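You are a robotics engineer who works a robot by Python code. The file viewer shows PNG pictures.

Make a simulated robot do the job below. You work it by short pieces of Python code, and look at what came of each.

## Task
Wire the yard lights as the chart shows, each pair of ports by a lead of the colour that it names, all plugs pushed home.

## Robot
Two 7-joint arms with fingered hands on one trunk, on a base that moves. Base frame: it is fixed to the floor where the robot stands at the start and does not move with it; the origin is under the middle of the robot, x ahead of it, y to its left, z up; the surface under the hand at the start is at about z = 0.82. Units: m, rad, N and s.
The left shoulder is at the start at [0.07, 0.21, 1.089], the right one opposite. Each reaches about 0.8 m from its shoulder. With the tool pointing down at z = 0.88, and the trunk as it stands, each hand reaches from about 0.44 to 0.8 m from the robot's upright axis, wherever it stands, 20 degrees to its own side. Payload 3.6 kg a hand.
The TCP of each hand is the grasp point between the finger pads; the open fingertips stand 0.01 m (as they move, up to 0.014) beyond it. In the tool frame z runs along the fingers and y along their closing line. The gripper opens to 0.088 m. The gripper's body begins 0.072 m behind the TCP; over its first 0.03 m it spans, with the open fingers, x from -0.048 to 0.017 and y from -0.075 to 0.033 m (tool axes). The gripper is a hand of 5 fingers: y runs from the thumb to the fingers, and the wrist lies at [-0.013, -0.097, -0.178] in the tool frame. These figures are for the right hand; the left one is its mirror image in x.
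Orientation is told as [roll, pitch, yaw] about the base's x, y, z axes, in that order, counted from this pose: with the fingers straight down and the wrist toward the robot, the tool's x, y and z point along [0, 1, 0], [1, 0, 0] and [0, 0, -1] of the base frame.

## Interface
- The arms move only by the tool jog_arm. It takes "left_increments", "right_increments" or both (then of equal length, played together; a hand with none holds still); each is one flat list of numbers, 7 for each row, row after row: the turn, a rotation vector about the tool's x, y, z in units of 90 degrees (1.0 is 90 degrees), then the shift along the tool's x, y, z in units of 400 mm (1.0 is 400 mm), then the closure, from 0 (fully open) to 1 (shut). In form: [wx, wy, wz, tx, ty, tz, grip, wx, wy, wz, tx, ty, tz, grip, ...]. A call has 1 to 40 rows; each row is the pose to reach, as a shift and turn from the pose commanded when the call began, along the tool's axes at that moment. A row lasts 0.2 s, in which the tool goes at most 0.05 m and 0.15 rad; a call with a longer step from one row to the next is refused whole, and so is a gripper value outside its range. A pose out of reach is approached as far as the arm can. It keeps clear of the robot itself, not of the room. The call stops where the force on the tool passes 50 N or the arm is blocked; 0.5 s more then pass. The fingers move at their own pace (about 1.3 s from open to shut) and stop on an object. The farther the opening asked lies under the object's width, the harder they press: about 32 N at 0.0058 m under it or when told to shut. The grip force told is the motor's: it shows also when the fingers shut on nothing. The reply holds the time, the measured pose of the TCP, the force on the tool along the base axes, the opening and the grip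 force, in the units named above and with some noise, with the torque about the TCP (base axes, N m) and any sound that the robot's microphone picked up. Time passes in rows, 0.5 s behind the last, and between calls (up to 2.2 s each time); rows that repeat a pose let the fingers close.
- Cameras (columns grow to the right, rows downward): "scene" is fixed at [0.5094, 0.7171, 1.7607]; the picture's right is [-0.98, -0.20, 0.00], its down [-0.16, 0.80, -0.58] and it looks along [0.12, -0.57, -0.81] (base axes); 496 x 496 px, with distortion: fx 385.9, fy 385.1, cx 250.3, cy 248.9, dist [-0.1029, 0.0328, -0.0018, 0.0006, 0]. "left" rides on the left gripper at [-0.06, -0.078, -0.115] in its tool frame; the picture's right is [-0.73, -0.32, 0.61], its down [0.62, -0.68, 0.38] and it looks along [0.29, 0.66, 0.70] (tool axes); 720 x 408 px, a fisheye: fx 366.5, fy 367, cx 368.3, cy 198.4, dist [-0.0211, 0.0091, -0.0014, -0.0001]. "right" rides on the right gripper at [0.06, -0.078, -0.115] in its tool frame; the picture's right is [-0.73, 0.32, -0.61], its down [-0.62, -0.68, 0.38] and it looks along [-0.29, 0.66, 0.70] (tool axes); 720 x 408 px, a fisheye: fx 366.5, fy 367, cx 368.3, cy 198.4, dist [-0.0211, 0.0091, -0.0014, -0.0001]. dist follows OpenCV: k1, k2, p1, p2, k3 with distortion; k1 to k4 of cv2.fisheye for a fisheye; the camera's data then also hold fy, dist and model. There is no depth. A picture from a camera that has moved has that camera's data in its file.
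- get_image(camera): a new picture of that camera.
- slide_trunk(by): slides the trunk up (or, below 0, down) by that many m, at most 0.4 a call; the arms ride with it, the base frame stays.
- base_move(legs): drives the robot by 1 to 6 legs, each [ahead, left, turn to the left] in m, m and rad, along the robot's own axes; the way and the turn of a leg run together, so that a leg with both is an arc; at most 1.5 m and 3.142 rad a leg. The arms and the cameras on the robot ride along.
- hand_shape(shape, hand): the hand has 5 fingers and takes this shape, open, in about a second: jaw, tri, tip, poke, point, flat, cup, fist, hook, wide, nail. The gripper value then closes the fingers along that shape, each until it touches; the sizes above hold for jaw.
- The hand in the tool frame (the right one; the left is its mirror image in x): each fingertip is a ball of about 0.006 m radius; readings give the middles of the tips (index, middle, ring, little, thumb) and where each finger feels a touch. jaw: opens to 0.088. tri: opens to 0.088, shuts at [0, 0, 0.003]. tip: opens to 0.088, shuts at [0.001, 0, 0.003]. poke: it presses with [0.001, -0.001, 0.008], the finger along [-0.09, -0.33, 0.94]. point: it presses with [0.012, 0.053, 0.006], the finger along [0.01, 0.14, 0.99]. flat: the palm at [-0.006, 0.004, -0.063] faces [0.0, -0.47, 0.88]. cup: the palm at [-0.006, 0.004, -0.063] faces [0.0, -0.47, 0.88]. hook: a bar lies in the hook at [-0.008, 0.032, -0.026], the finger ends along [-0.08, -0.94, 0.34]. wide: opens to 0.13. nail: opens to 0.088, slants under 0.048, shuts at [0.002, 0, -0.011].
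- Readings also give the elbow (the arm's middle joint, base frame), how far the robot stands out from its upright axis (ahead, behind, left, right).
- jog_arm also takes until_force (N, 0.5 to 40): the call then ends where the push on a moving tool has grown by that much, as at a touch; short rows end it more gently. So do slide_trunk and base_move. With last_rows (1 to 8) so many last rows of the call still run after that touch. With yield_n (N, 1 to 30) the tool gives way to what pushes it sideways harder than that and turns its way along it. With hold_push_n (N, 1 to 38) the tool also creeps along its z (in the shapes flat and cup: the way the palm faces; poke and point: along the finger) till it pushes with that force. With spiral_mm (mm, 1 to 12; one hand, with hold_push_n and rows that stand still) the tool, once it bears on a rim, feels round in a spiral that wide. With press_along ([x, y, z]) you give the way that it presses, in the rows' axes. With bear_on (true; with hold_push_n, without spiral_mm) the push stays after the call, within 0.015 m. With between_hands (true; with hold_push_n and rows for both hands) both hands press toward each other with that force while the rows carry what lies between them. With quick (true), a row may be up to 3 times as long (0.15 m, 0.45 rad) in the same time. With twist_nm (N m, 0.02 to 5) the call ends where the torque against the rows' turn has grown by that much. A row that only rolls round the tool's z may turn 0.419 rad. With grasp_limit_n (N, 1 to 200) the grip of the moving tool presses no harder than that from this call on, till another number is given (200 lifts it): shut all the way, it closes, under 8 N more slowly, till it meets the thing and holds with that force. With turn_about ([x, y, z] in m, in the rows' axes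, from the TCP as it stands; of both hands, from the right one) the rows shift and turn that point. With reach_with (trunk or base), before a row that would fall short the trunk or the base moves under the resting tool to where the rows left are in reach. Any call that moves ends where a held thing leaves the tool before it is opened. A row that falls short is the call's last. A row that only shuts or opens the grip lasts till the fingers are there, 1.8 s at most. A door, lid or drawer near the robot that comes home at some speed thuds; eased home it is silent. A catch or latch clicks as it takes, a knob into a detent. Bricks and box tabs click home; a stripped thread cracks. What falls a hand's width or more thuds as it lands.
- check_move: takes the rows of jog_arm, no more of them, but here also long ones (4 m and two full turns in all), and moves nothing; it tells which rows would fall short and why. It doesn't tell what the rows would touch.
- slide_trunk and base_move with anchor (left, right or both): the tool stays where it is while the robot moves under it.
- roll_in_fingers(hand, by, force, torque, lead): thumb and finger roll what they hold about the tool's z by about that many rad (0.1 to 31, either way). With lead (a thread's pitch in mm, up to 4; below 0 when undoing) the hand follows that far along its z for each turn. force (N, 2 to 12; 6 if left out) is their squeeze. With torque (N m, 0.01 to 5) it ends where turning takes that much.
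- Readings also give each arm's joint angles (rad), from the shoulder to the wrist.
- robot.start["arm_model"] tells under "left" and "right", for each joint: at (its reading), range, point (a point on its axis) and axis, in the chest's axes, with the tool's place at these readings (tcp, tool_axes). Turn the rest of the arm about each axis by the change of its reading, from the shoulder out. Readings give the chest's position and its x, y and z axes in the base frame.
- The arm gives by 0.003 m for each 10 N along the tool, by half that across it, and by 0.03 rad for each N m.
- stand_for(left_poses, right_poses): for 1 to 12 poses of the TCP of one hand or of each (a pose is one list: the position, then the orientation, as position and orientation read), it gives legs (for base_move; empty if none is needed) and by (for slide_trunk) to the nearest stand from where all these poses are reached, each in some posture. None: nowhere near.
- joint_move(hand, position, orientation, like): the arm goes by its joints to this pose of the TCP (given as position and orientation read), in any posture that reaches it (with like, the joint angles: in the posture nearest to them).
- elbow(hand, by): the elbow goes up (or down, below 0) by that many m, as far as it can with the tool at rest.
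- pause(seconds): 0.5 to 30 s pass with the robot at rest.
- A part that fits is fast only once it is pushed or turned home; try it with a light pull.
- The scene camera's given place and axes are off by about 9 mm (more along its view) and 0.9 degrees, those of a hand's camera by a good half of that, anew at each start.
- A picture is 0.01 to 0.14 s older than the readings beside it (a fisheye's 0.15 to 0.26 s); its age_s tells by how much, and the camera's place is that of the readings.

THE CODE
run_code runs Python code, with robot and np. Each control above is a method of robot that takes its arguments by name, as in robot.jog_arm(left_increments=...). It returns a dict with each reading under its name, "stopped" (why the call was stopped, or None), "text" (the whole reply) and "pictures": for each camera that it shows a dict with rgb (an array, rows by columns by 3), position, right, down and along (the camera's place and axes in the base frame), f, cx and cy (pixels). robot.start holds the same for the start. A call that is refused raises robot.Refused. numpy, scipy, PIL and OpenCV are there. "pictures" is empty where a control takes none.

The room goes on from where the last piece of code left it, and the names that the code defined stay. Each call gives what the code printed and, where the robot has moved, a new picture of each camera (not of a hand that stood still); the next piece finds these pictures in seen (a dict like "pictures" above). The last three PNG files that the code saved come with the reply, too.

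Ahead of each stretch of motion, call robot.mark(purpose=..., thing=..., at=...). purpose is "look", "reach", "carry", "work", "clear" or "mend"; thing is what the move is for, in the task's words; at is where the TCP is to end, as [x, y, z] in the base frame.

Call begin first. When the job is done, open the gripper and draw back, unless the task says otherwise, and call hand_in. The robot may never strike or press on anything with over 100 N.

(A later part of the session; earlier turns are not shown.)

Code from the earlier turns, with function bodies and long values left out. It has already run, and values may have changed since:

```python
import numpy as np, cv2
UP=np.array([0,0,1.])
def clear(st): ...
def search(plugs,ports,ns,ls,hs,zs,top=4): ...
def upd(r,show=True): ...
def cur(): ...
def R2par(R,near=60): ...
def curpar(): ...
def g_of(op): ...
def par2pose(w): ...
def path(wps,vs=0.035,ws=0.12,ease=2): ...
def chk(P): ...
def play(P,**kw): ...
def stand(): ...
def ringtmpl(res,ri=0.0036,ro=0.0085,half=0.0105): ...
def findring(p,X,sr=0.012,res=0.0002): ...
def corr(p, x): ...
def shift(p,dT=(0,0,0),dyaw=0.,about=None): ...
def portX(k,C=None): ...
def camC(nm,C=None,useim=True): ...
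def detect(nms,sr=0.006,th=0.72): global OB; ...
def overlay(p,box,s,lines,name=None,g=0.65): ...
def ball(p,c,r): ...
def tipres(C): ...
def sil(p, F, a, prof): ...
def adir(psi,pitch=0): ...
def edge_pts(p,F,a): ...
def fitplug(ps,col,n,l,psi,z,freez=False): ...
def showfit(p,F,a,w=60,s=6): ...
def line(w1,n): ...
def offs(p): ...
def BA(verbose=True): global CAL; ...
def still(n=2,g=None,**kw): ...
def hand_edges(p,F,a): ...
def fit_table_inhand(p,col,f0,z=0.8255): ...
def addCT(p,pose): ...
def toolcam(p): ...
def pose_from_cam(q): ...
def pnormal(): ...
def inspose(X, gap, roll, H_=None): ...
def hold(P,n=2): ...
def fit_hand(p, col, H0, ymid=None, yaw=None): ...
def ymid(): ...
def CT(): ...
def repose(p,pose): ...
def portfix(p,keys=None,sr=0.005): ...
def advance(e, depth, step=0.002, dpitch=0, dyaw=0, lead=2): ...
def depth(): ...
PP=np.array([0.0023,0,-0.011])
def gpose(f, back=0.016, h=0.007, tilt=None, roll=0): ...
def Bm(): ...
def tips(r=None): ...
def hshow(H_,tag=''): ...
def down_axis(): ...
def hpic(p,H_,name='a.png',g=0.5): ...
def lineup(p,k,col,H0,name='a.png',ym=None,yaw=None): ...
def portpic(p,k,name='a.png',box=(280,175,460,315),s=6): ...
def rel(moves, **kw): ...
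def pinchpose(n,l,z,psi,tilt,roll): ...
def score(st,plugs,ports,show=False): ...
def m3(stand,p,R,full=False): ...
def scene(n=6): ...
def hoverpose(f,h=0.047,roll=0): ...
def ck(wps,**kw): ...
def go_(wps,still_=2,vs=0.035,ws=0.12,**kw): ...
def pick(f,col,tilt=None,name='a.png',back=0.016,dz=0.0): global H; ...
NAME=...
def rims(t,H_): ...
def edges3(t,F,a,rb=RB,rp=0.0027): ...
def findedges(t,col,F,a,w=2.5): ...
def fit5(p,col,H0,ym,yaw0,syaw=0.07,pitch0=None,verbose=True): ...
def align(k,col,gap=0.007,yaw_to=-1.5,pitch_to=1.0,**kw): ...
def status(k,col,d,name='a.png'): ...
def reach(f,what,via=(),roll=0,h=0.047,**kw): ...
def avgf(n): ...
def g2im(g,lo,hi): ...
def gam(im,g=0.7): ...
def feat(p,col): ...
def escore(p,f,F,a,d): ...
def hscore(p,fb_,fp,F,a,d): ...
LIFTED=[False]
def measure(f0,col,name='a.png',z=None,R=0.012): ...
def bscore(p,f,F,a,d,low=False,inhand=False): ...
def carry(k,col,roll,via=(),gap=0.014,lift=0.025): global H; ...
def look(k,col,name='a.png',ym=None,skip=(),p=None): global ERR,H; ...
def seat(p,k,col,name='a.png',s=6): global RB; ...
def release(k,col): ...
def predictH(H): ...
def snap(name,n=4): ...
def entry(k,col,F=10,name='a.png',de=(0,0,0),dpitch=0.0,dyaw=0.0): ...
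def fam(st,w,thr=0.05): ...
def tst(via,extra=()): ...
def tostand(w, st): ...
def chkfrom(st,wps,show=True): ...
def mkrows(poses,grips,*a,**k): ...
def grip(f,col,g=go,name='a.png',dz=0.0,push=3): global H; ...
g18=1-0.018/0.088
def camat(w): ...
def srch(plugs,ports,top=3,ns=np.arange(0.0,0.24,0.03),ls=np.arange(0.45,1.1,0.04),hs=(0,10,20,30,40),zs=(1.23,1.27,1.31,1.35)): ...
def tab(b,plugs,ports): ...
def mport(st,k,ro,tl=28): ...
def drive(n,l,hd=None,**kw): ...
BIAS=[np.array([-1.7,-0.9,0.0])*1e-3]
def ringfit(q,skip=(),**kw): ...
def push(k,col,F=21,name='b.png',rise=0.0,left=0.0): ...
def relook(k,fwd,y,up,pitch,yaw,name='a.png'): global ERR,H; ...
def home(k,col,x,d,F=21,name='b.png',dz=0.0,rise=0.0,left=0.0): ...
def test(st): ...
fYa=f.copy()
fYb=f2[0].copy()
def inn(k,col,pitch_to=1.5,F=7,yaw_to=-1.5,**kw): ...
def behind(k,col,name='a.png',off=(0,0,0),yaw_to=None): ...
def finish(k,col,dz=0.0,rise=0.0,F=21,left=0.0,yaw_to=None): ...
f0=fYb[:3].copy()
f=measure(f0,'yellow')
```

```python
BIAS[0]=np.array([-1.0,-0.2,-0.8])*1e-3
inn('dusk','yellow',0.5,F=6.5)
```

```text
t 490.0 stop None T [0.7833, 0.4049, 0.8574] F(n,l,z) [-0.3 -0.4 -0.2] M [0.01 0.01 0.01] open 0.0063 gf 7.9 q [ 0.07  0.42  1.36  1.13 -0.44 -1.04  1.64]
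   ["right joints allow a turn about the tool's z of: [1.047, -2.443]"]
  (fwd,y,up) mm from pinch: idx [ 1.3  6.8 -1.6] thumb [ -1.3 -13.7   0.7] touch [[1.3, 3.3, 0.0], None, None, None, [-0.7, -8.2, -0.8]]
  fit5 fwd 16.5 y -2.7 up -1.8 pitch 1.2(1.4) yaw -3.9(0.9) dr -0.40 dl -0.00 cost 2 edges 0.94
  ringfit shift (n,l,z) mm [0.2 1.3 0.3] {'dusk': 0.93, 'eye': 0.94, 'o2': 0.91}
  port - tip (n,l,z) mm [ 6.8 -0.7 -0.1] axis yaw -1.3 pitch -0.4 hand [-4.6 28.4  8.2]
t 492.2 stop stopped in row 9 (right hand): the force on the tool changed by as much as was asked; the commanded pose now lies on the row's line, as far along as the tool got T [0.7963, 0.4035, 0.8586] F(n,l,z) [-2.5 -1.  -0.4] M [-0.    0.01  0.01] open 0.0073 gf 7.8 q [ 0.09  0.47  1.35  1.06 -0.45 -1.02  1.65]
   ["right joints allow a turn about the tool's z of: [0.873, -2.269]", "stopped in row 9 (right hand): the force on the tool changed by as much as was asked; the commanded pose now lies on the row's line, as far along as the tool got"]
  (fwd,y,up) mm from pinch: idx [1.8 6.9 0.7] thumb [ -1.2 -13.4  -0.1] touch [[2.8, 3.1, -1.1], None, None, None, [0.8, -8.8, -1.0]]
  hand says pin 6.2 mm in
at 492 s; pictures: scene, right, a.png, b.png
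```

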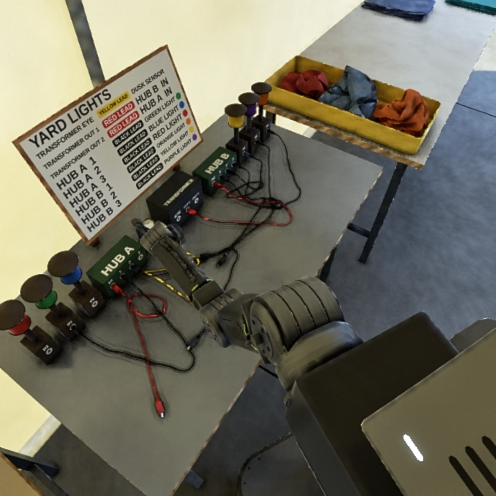

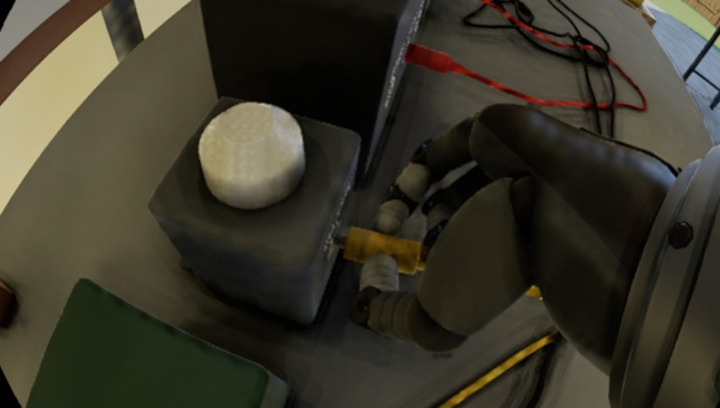

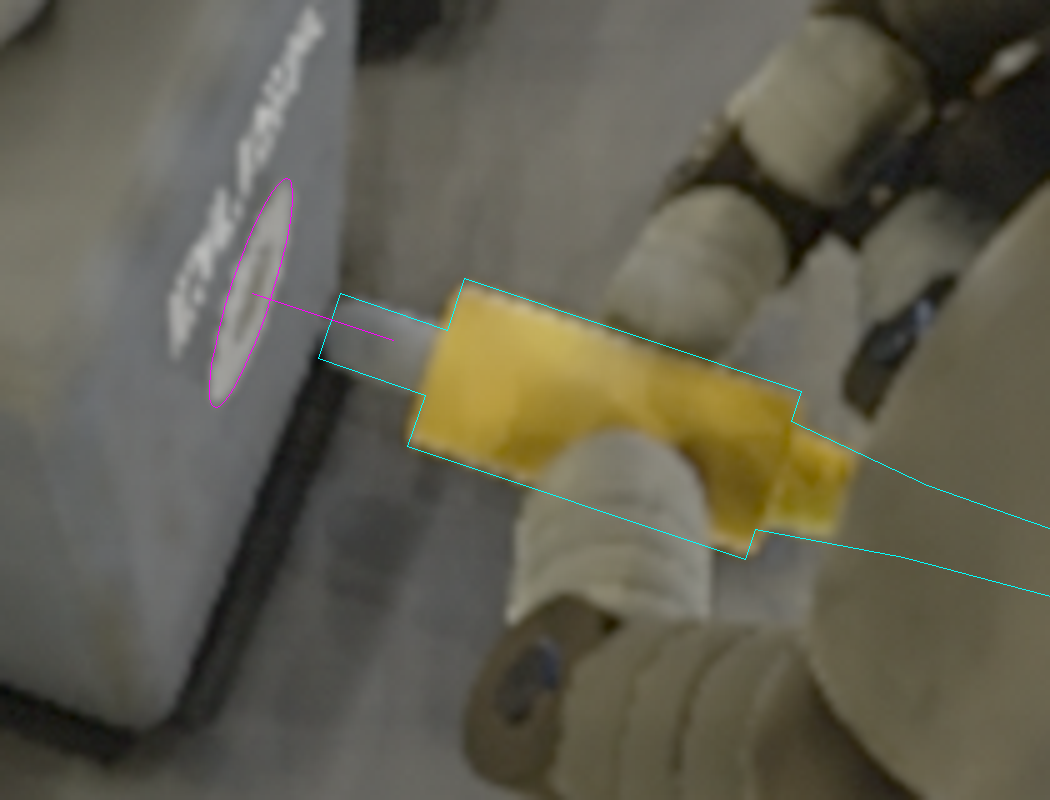

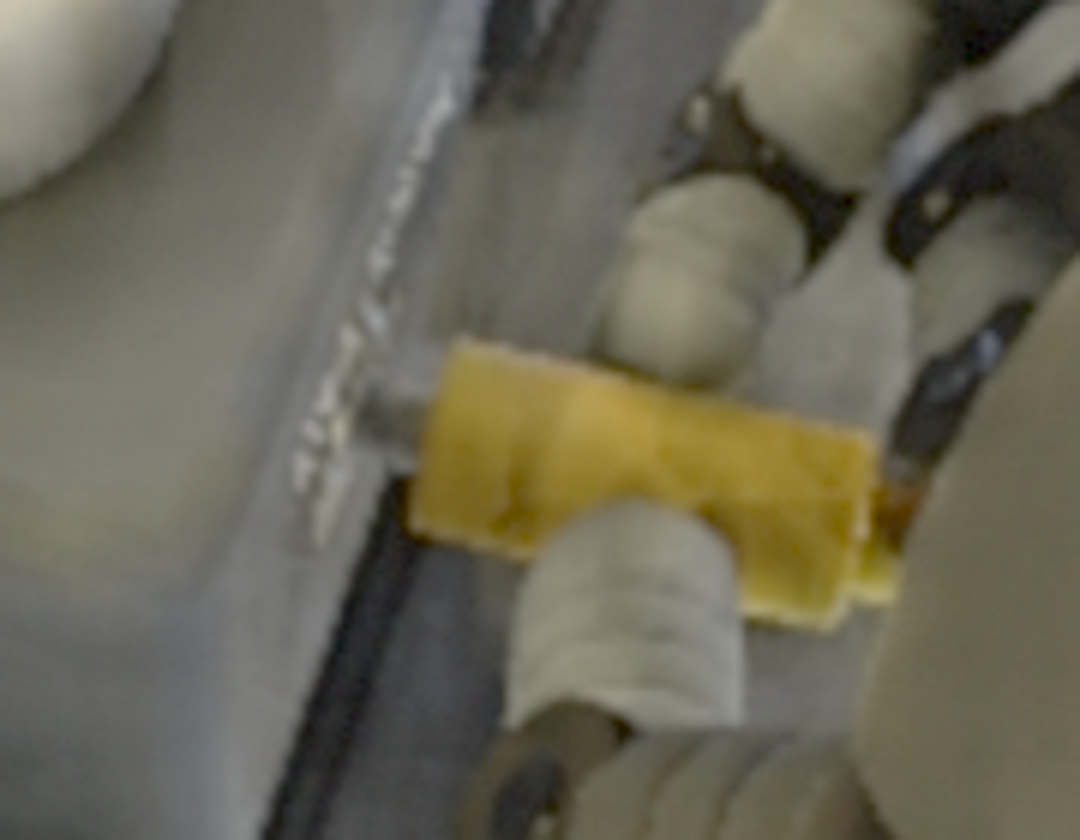

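```python
x,d=finish('dusk','yellow',dz=0.0018,rise=0.0002,left=0.0002)
```

```text
t 494.2 stop None T [0.775, 0.4092, 0.8544] F(n,l,z) [0.4 0.7 0.6] M [-0.03  0.01  0.03] open 0.0241 gf 0.1 q [ 0.06  0.39  1.36  1.18 -0.44 -1.05  1.63]
   ["right joints allow a turn about the tool's z of: [1.222, -2.443]"]
  ringfit shift (n,l,z) mm [ 0.5 -0.7  1. ] {'eye': 0.96}
  seat dusk gap 5.6 mm, off -0.0 mm, angle 0.8 deg, score 0.74
  pinch - port (n,l,z) mm [-40.4   0.8  -0.5]
t 495.4 stop None T [0.7755, 0.4064, 0.8555] F(n,l,z) [ 0.2  0.3 -0.4] M [ 0.03 -0.01  0.01] open 0.0025 gf 8.6 q [ 0.06  0.4   1.36  1.16 -0.43 -1.04  1.63]
   ["right joints allow a turn about the tool's z of: [1.222, -2.443]"]
  (fwd,y,up) mm from pinch: idx [ 1.4  6.4 -1.3] thumb [ -0.9 -12.1  -0.3] touch [[4.0, 2.1, -2.0], None, None, None, [5.1, -7.9, -2.6]]
t 497.2 stop stopped in row 6 (right hand): the force on the tool changed by as much as was asked; the commanded pose now lies on the row's line, as far along as the tool got T [0.7809, 0.4049, 0.8533] F(n,l,z) [-5.2 -2.5 -0.2] M [ 0.03 -0.05  0.02] open 0.0 gf 10.8 q [ 0.07  0.41  1.37  1.13 -0.44 -1.03  1.64]
   ["right joints allow a turn about the tool's z of: [1.047, -2.443]", "stopped in row 6 (right hand): the force on the tool changed by as much as was asked; the commanded pose now lies on the row's line, as far along as the tool got"]
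  (fwd,y,up) mm from pinch: idx [1.6 1.6 1.1] thumb [-2.4 -6.1 -0.6] touch None
  snap heard: False
  ringfit shift (n,l,z) mm [-0.4 -1.5  1.8] {'eye': 0.95}
  seat dusk gap 4.6 mm, off -0.8 mm, angle 6.2 deg, score 0.73
  pinch - port (n,l,z) mm [-35.6  -4.4  -0.9]
at 497 s; pictures: scene, right, a.png, b.png
```

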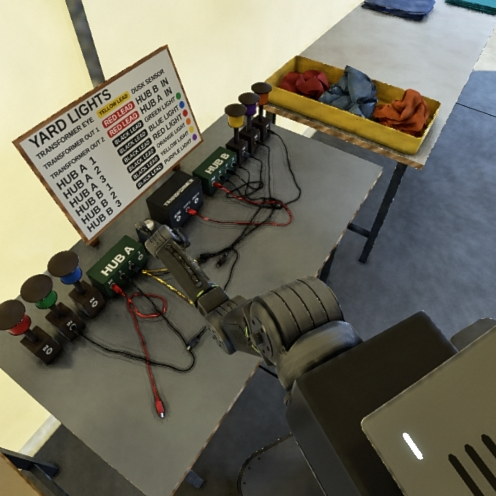

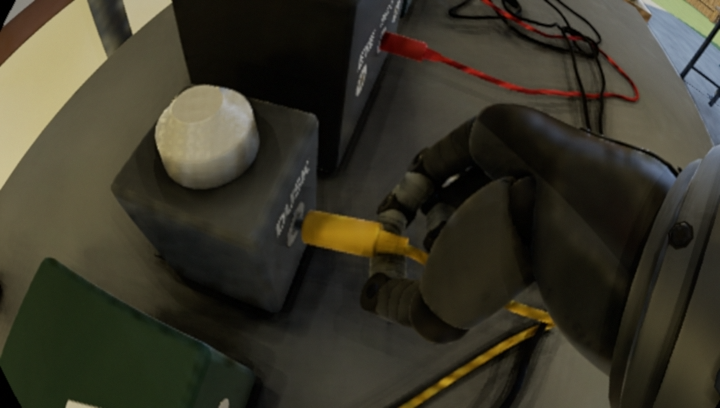

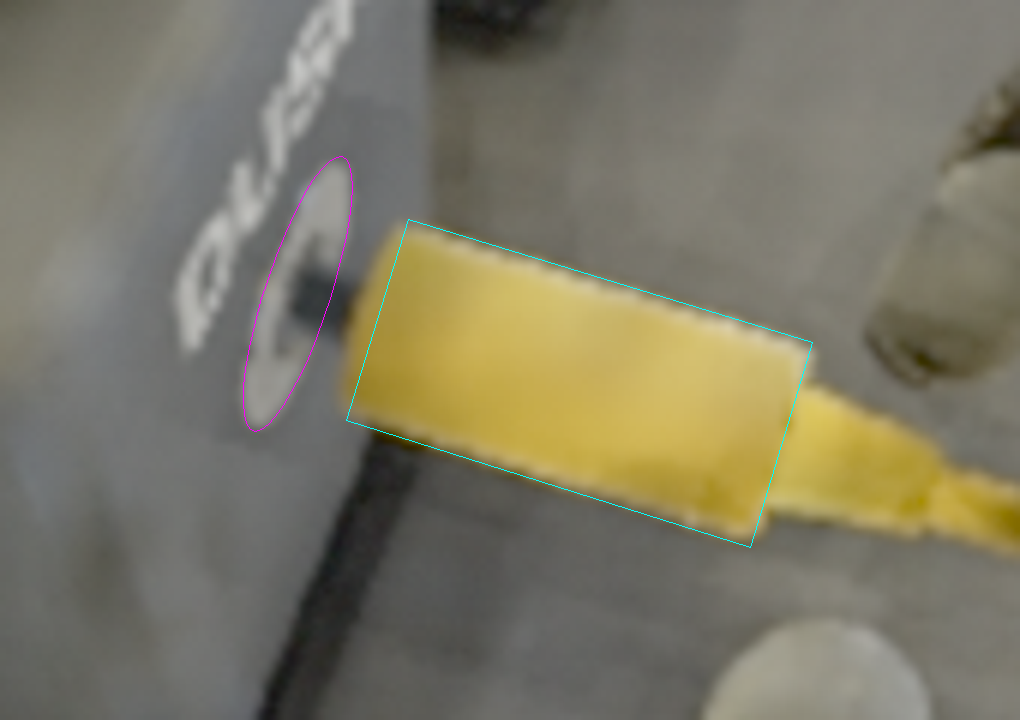

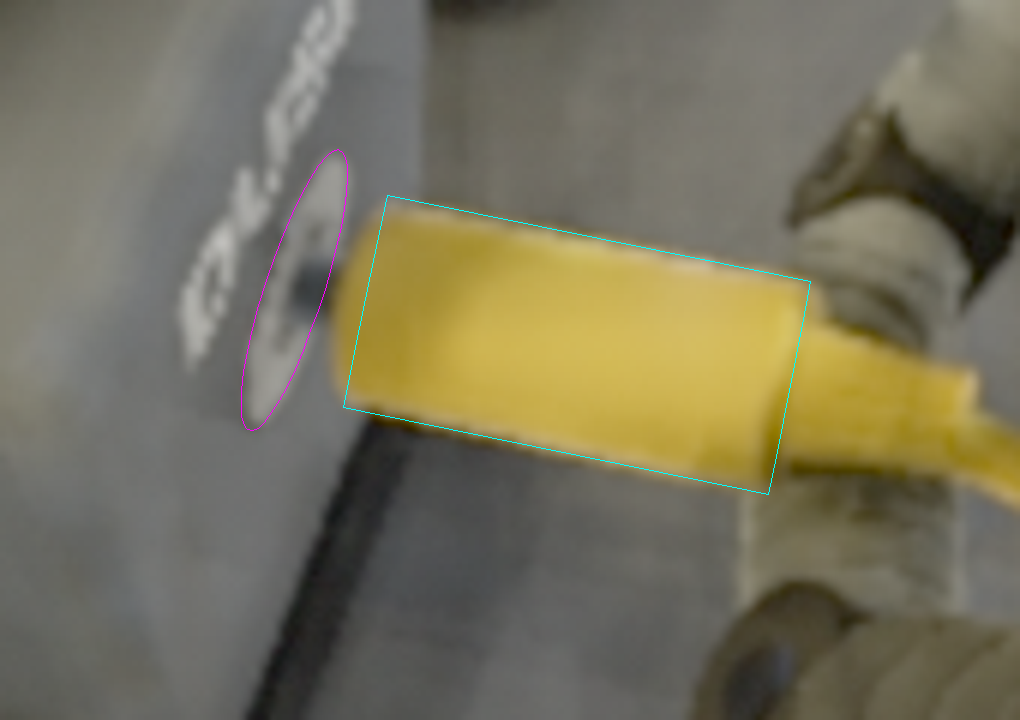

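```python
robot.mark(purpose='mend',thing='yellow lead plug in '+NAME['dusk'],at=(cur()[0]-0.004*pnormal()+0.003*UP).tolist())
un=5.2*0.00055
P=[(-un,0,0,g18),(-un,0,0,g18)]+[(-un-0.003*u,0.002*u,0.003*u,g18) for u in (0.6,1,1,1)]
rel(P);x,d=seat(snap('last',3),'dusk','yellow','a.png')
```

```text
t 498.6 stop None T [0.7767, 0.4078, 0.8601] F(n,l,z) [ 0.9  0.4 -0.7] M [ 0.01  0.01 -0.02] open 0.0196 gf 0.0 q [ 0.07  0.39  1.36  1.18 -0.44 -1.05  1.63]
   ["right joints allow a turn about the tool's z of: [1.222, -2.618]"]
  ringfit shift (n,l,z) mm [1.  0.3 0.3] {'eye': 0.96, 'o2': 0.9}
  seat dusk gap 5.8 mm, off 0.3 mm, angle 0.2 deg, score 0.75
  pinch - port (n,l,z) mm [-38.4   0.5   4.4]
at 499 s; pictures: scene, right, a.png
```

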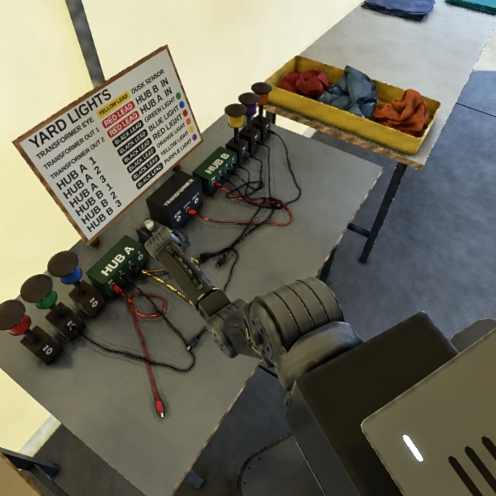

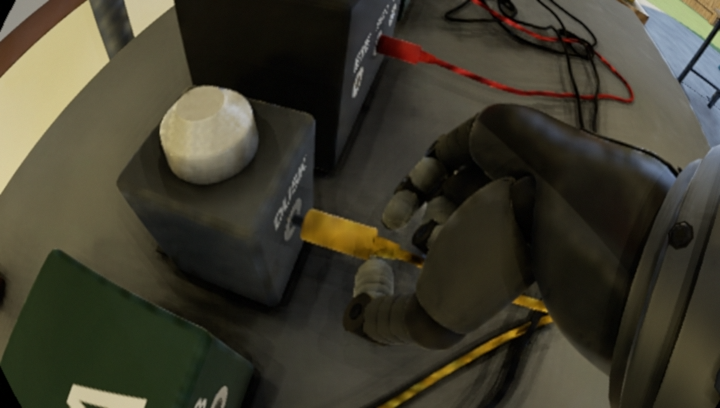

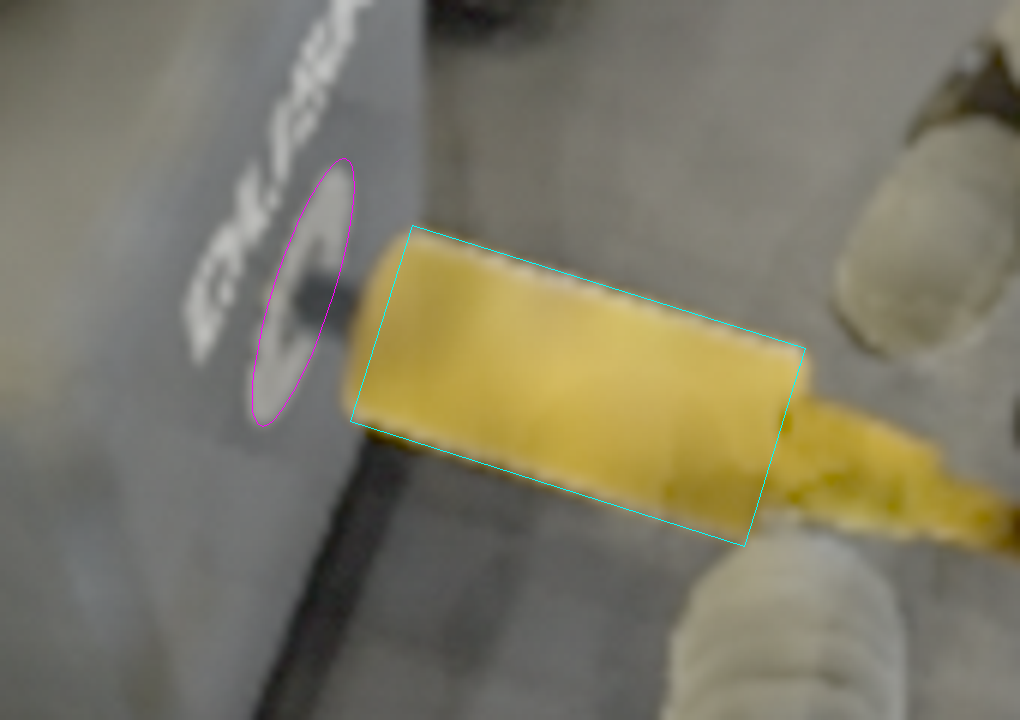

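```python
r=rel([(-0.002,-0.0013,-0.002,g18),(-0.002,-0.0013,-0.002,1.0),(-0.002,-0.0013,-0.002,1.0),(-0.002,-0.0013,-0.002,1.0)],grasp_limit_n=11);tips()
u=[(Bm()@(v-PP))[2] for v in (r.get('right_touch') or []) if v is not None];print(u)
if len(u) and -0.0052<np.mean(u)<-0.0022:
    robot.mark(purpose='work',thing='yellow lead plug into '+NAME['dusk'],at=(cur()[0]+0.007*pnormal()).tolist())
    if push('dusk','yellow',F=22,rise=0.00035+(np.mean(u)+0.0035)/5,left=0.0003): release('dusk','yellow')
```

```text
t 500.7 stop None T [0.775, 0.4061, 0.8564] F(n,l,z) [-1.3 -0.1  0.5] M [ 0.01 -0.05 -0.05] open 0.0023 gf 5.3 q [ 0.07  0.39  1.36  1.18 -0.44 -1.05  1.63]
   ["right joints allow a turn about the tool's z of: [1.222, -2.443]"]
  (fwd,y,up) mm from pinch: idx [2.3 4.5 0. ] thumb [-0.9 -9.6  0.8] touch [[2.5, 0.6, -1.8], None, None, None, [0.7, -6.4, 0.3]]
[np.float64(-0.0018186826736700688), np.float64(0.00025190476345849695)]
at 501 s; pictures: scene, right
```

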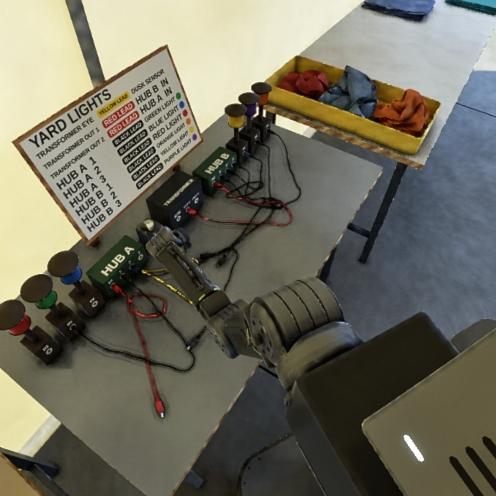

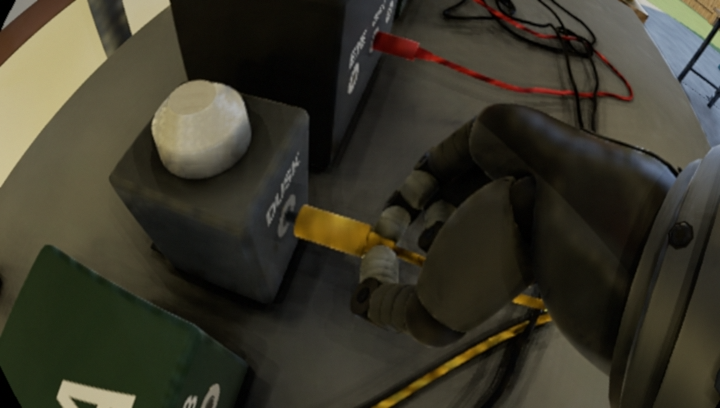

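```python
g13=1-0.014/0.088
r=rel([(0,0,0,g13),(0,0,0.0022,g13),(0,0,0.0022,g13),(0,0,0.0022,1.0),(0,0,0.0022,1.0),(0,0,0.0022,1.0)],grasp_limit_n=11);tips()
u=[(Bm()@(v-PP))[2] for v in (r.get('right_touch') or []) if v is not None];print(u)
if len(u) and -0.0055<np.mean(u)<-0.002:
    robot.mark(purpose='work',thing='yellow lead plug into '+NAME['dusk'],at=(cur()[0]+0.007*pnormal()).tolist())
    if push('dusk','yellow',F=22,rise=0.0002+(np.mean(u)+0.0035)/5,left=0.0003): release('dusk','yellow')
```

```text
t 503.7 stop None T [0.7755, 0.4074, 0.8592] F(n,l,z) [-2.3 -0.6 -1. ] M [ 0.02 -0.02  0.01] open 0.0017 gf 4.3 q [ 0.07  0.38  1.37  1.19 -0.44 -1.06  1.63]
   ["right joints allow a turn about the tool's z of: [1.222, -2.618]"]
  (fwd,y,up) mm from pinch: idx [ 1.1  4.9 -0.8] thumb [-0.3 -9.7  0.1] touch [[4.4, 1.8, -3.8], None, None, None, [1.4, -6.1, -2.0]]
[np.float64(-0.003840789148774002), np.float64(-0.0019536444110606482)]
t 505.7 stop stopped in row 7 (right hand): the force on the tool changed by as much as was asked; the commanded pose now lies on the row's line, as far along as the tool got T [0.7802, 0.4078, 0.8586] F(n,l,z) [-6.2 -1.5 -0.3] M [ 0.01 -0.03 -0.05] open 0.0015 gf 11.7 q [ 0.08  0.4   1.36  1.16 -0.46 -1.05  1.64]
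   ["right joints allow a turn about the tool's z of: [1.222, -2.443]", "stopped in row 7 (right hand): the force on the tool changed by as much as was asked; the commanded pose now lies on the row's line, as far along as the tool got"]
  (fwd,y,up) mm from pinch: idx [ 1.6  5.2 -0.7] thumb [-1.2 -8.6  0. ] touch [[5.9, 3.6, -3.6], None, None, None, [3.8, -4.9, -2.5]]
  snap heard: False
  ringfit shift (n,l,z) mm [-0.3 -0.6  1.9] {'eye': 0.94, 'o2': 0.93}
  seat dusk gap 1.6 mm, off -0.3 mm, angle -0.1 deg, score 0.52
  pinch - port (n,l,z) mm [-36.1  -0.5   4.6]
at 506 s; pictures: scene, right, b.png
```

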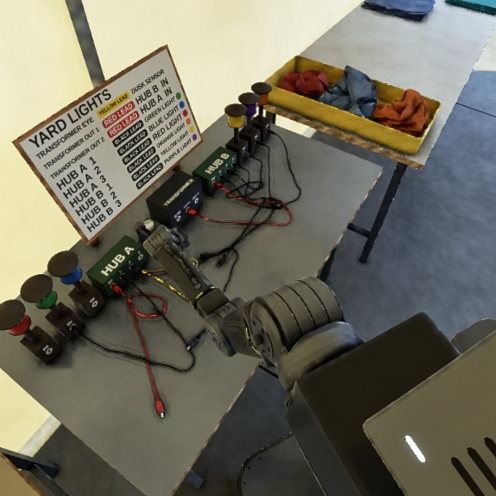

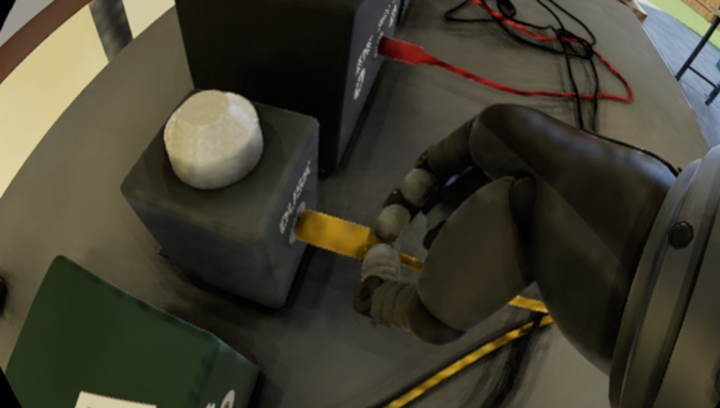

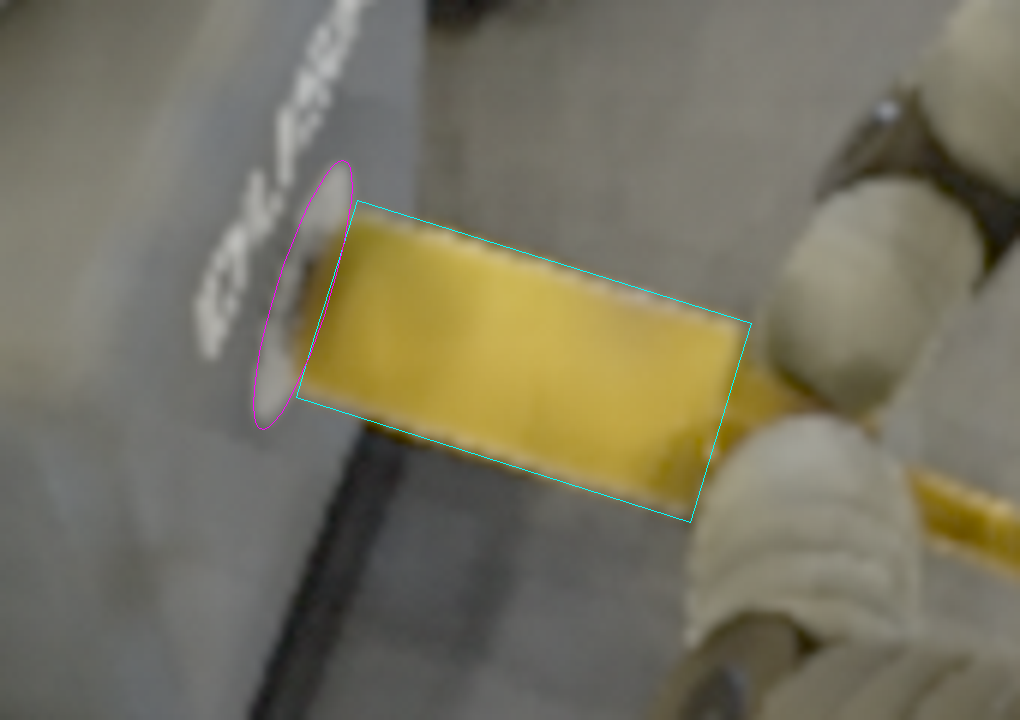

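```python
if push('dusk','yellow',F=18,rise=0.0001,left=0.0002): release('dusk','yellow')
```

```text
t 507.3 stop stopped in row 6 (right hand): the force on the tool changed by as much as was asked; the commanded pose now lies on the row's line, as far along as the tool got T [0.7809, 0.4076, 0.859] F(n,l,z) [-11.4  -2.3  -2. ] M [ 0.02 -0.11 -0.05] open 0.0015 gf 11.5 q [ 0.08  0.41  1.36  1.15 -0.46 -1.05  1.64]
   ["right joints allow a turn about the tool's z of: [1.222, -2.443]", 'heard: snap', "stopped in row 6 (right hand): the force on the tool changed by as much as was asked; the commanded pose now lies on the row's line, as far along as the tool got"]
  (fwd,y,up) mm from pinch: idx [ 1.4  7.7 -0.4] thumb [-1.1 -8.1  0.8] touch [[7.3, 3.6, -3.4], None, None, None, [4.2, -3.6, -3.0]]
  snap heard: True
t 508.7 stop None T [0.7763, 0.4067, 0.8602] F(n,l,z) [ 1.1 -0.   0. ] M [-0.02  0.02  0.  ] open 0.0001 gf 5.0 q [ 0.08  0.39  1.37  1.2  -0.45 -1.07  1.62]
   ["right joints allow a turn about the tool's z of: [1.222, -2.618]"]
  ringfit shift (n,l,z) mm [-0.1  1.1  0.2] {'eye': 0.95, 'o2': 0.94}
  seat dusk gap 0.0 mm, off 0.1 mm, angle -2.8 deg, score 0.52
  pinch - port (n,l,z) mm [-39.8   0.2   4.5]
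t 510.7 stop None T [0.7619, 0.4101, 0.8924] F(n,l,z) [0.3 1.3 1.1] M [-0.05 -0.01 -0.03] open 0.026 gf 0.1 q [ 0.06  0.34  1.38  1.37 -0.42 -1.18  1.55]
   ["right joints allow a turn about the tool's z of: [1.571, -3.142]"]
at 511 s; pictures: scene, right, c.png
```

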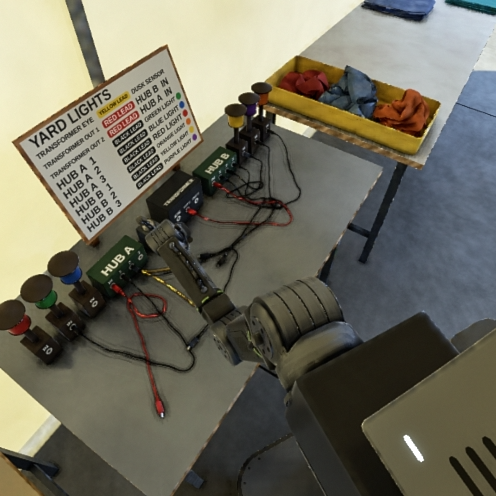

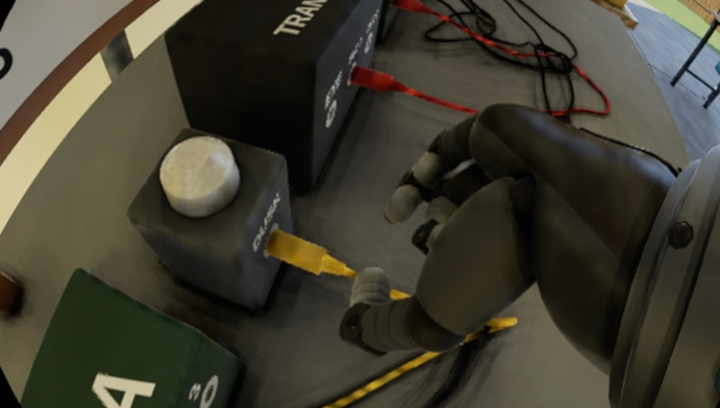

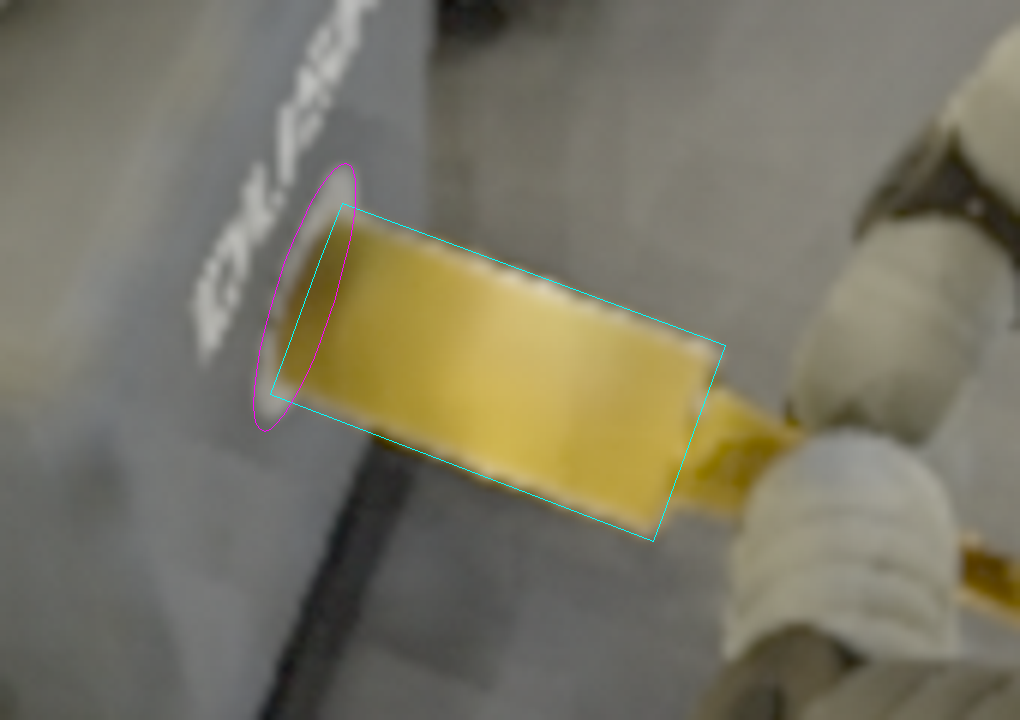

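```python
TILT=30
f0=fYa[:3].copy()
reach(f0,'yellow lead plug',via=[(0.69,0.45,0.897,25,29,4),(0.58,0.51,0.89,112,30,0)])
f=measure(f0,'yellow')
```

```text
t 517.0 stop None T [0.5099, 0.5079, 0.855] F(n,l,z) [-0.8 -0.3  0.1] M [0.01 0.   0.  ] open 0.026 gf 0.0 q [-0.99  0.68  0.64  1.3   2.02 -1.34 -1.44]
   ["right joints allow a turn about the tool's z of: [2.269, -0.524]"]
plug [0.4661, 0.5202, 177.3696, 0.8262] score 0.91
at 517 s; pictures: scene, right, a.png
```

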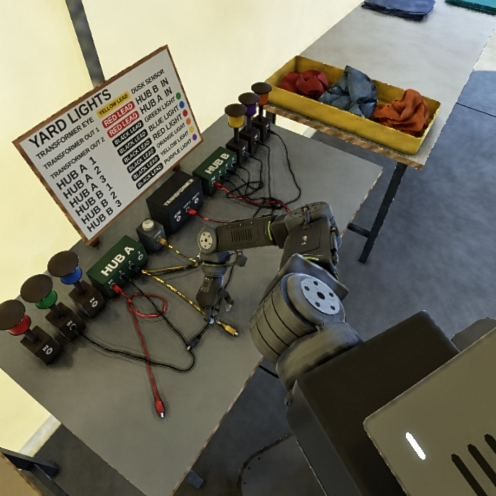

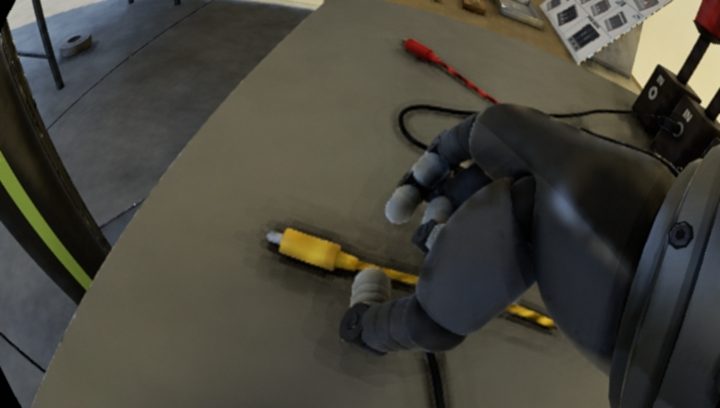

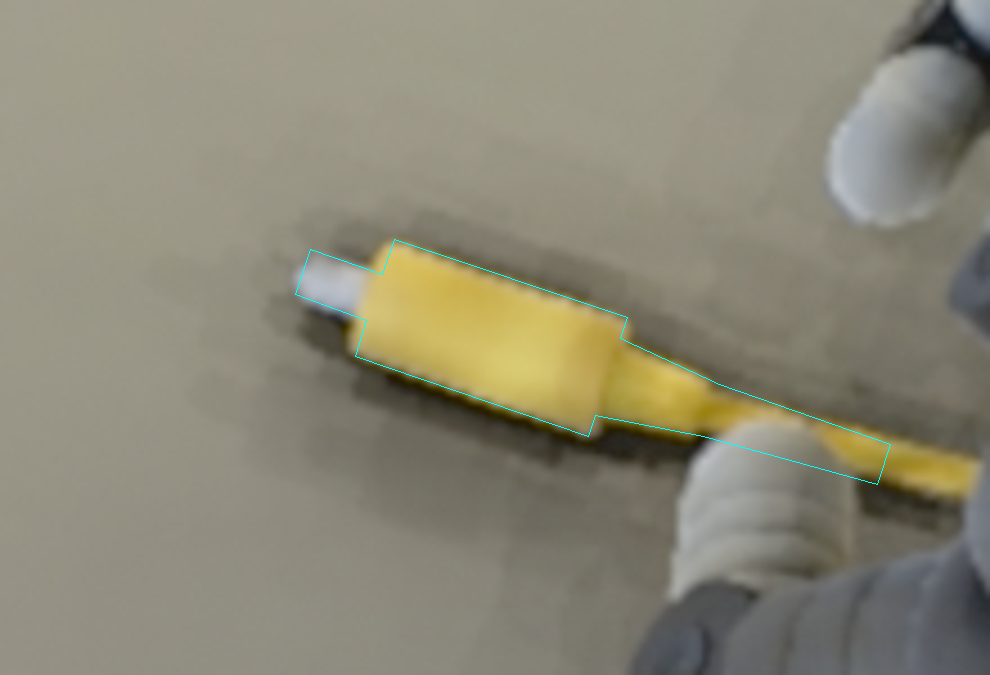

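```python
TILT=30
LIFTED[0]=False; H=pick(f,'yellow',back=0.018)
```

```text
t 518.5 stop None T [0.4787, 0.5229, 0.8206] F(n,l,z) [-0.4  0.1  0. ] M [-0.    0.01 -0.01] open 0.026 gf 0.1 q [-0.92  0.63  0.53  1.3   1.94 -1.3  -1.48]
   ["right joints allow a turn about the tool's z of: [2.094, -0.524]"]
t 521.1 stop None T [0.4787, 0.5234, 0.8151] F(n,l,z) [ 0.1 -0.5  4.6] M [0.03 0.01 0.03] open 0.0071 gf 7.8 q [-0.91  0.63  0.52  1.28  1.94 -1.3  -1.49]
   ["right joints allow a turn about the tool's z of: [2.094, -0.524]"]
  (fwd,y,up) mm from pinch: idx [1.1 7.9 1.2] thumb [ -0.6 -13.2   0.6] touch [[0.9, 3.8, 0.9], None, None, None, [-0.2, -9.3, -0.4]]
  pinch height 6.2
on table front (fwd,y,up) [15.4 -2.8  0.5] at tips [ 0.  -3.2  0.4] pitch 0.3 yaw 1.6 score 0.74
at 521 s; pictures: scene, right, a.png
```

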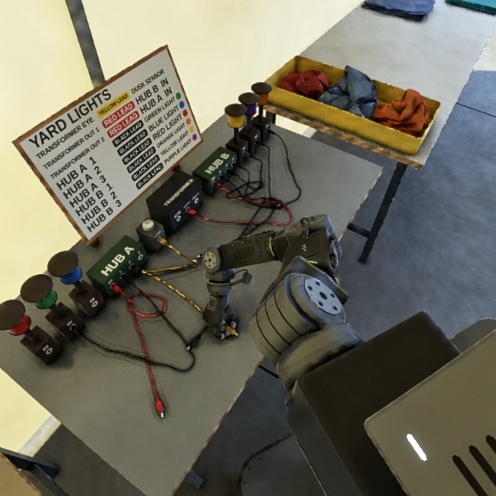

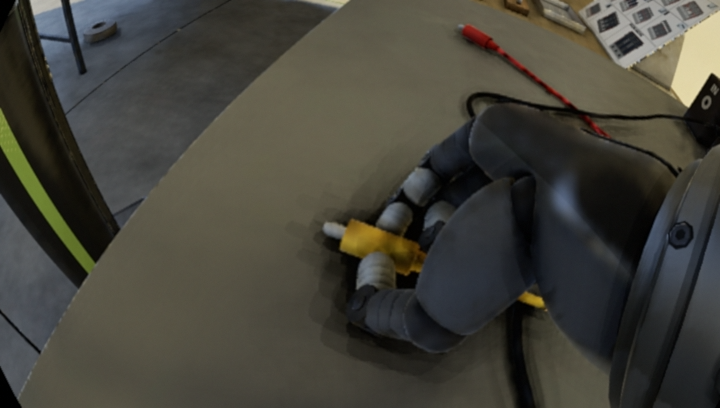

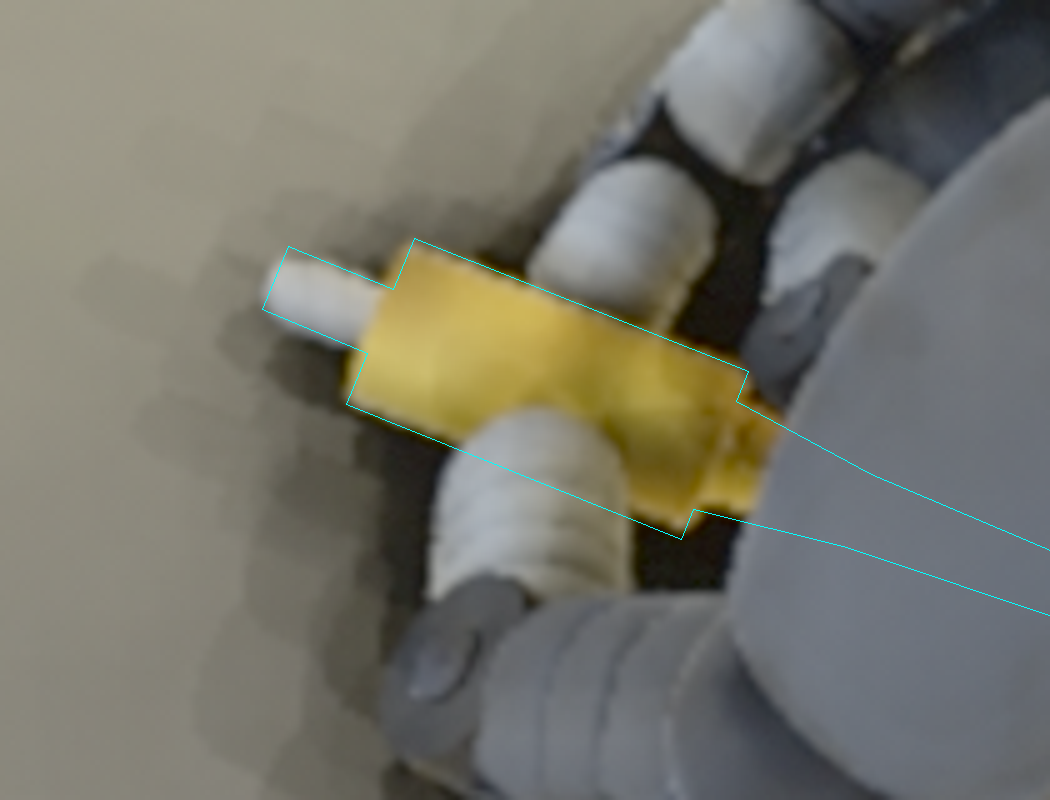

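```python
carry('eye','yellow',-2,via=[(0.525,0.535,0.868,132,30,0),(0.645,0.50,0.892,55,30,0),(0.725,0.385,0.892,12,28,0)])
```

```text
t 529.2 stop None T [0.7759, 0.3096, 0.8522] F(n,l,z) [ 0.4 -0.4 -0.5] M [-0.03 -0.02  0.  ] open 0.0063 gf 3.5 q [-0.05  0.55  1.43  0.88 -0.51 -0.83  1.61]
   ["right joints allow a turn about the tool's z of: [0.698, -1.745]"]
  (fwd,y,up) mm from pinch: idx [ 0.7  8.  -0. ] thumb [ -0.5 -12.5   0.2] touch [[0.1, 3.6, -1.8], None, None, None, [-0.5, -8.5, -1.2]]
  fit5 fwd 16.1 y -2.6 up -2.7 pitch 8.2(0.6) yaw -2.4(0.4) dr -0.40 dl -0.05 cost 4 edges 0.93
  ringfit shift (n,l,z) mm [0.8 0.3 0.8] {'eye': 0.95, 'o2': 0.96}
  port - tip (n,l,z) mm [13.3  0.6  4. ] axis yaw 0.1 pitch 3.5 hand [-1.8 26.8 -2.3]
at 529 s; pictures: scene, right, a.png
```

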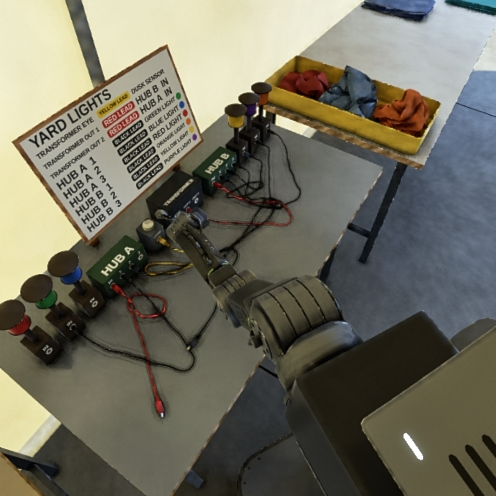

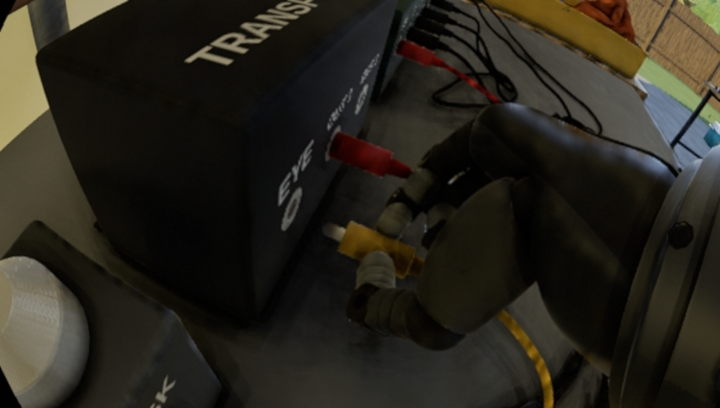

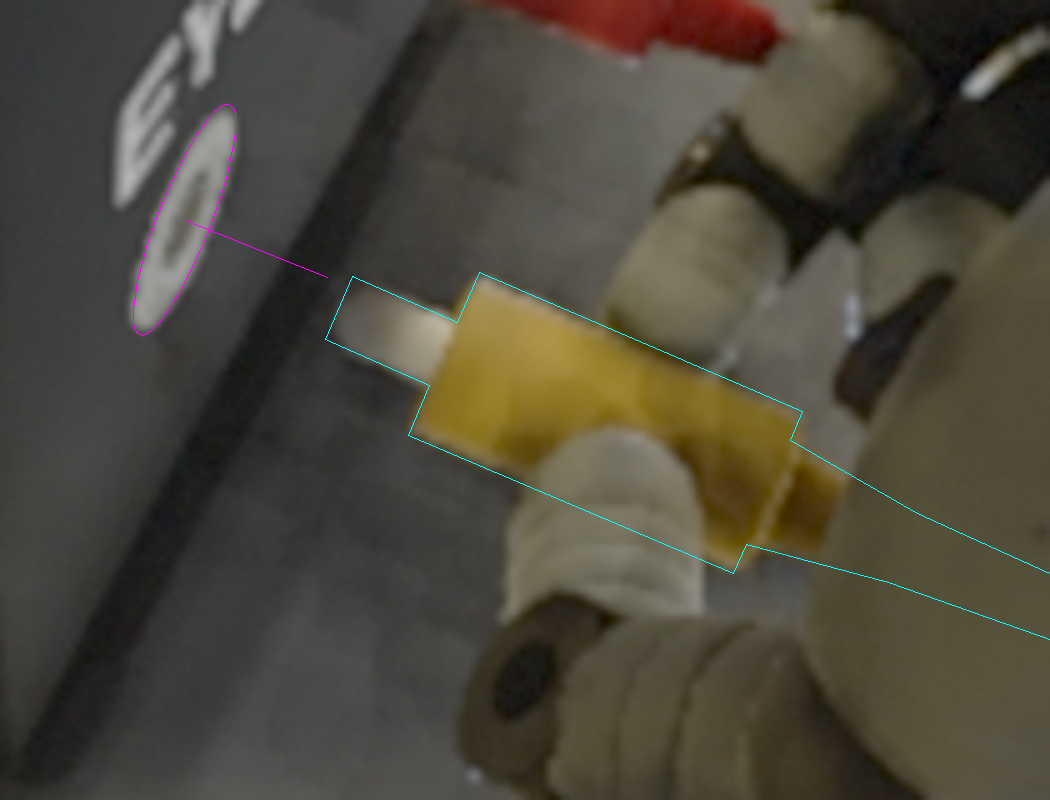

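```python
BIAS[0]=np.array([-0.4,0.1,-0.2])*1e-3
inn('eye','yellow',2.0,F=6.5)
```

```text
t 530.1 stop None T [0.7829, 0.3114, 0.8573] F(n,l,z) [-1.2 -0.8  0.7] M [ 0.01  0.03 -0.03] open 0.0063 gf 3.6 q [-0.03  0.6   1.42  0.83 -0.54 -0.87  1.63]
   ["right joints allow a turn about the tool's z of: [0.524, -1.745]"]
  (fwd,y,up) mm from pinch: idx [ 0.7  8.  -0. ] thumb [ -0.5 -12.5   0.2] touch [[1.0, 4.0, -2.2], None, None, None, [-0.4, -7.5, -1.6]]
  fit5 fwd 16.2 y -2.2 up -3.3 pitch 7.7(0.5) yaw -1.9(0.4) dr -0.39 dl 0.01 cost 4 edges 0.90
  ringfit shift (n,l,z) mm [-0.3 -0.7  0.7] {'eye': 0.92, 'o2': 0.9}
  port - tip (n,l,z) mm [ 6.5  0.6 -0.1] axis yaw -1.9 pitch 1.3 hand [-3.1 25.1 -2.5]
t 532.7 stop None T [0.8034, 0.3114, 0.8589] F(n,l,z) [-4.5 -0.5 -0.3] M [ 0.01 -0.02  0.  ] open 0.007 gf 8.1 q [ 0.01  0.71  1.38  0.63 -0.59 -0.81  1.7 ]
   ["right joints allow a turn about the tool's z of: [0.175, -1.571]"]
  (fwd,y,up) mm from pinch: idx [ 0.7  8.  -0. ] thumb [ -2.5 -13.1   0.6] touch [[0.7, 3.8, -5.7], None, None, None, [-0.6, -9.3, -4.9]]
  hand says pin 14.0 mm in
at 533 s; pictures: scene, right, a.png, b.png
```

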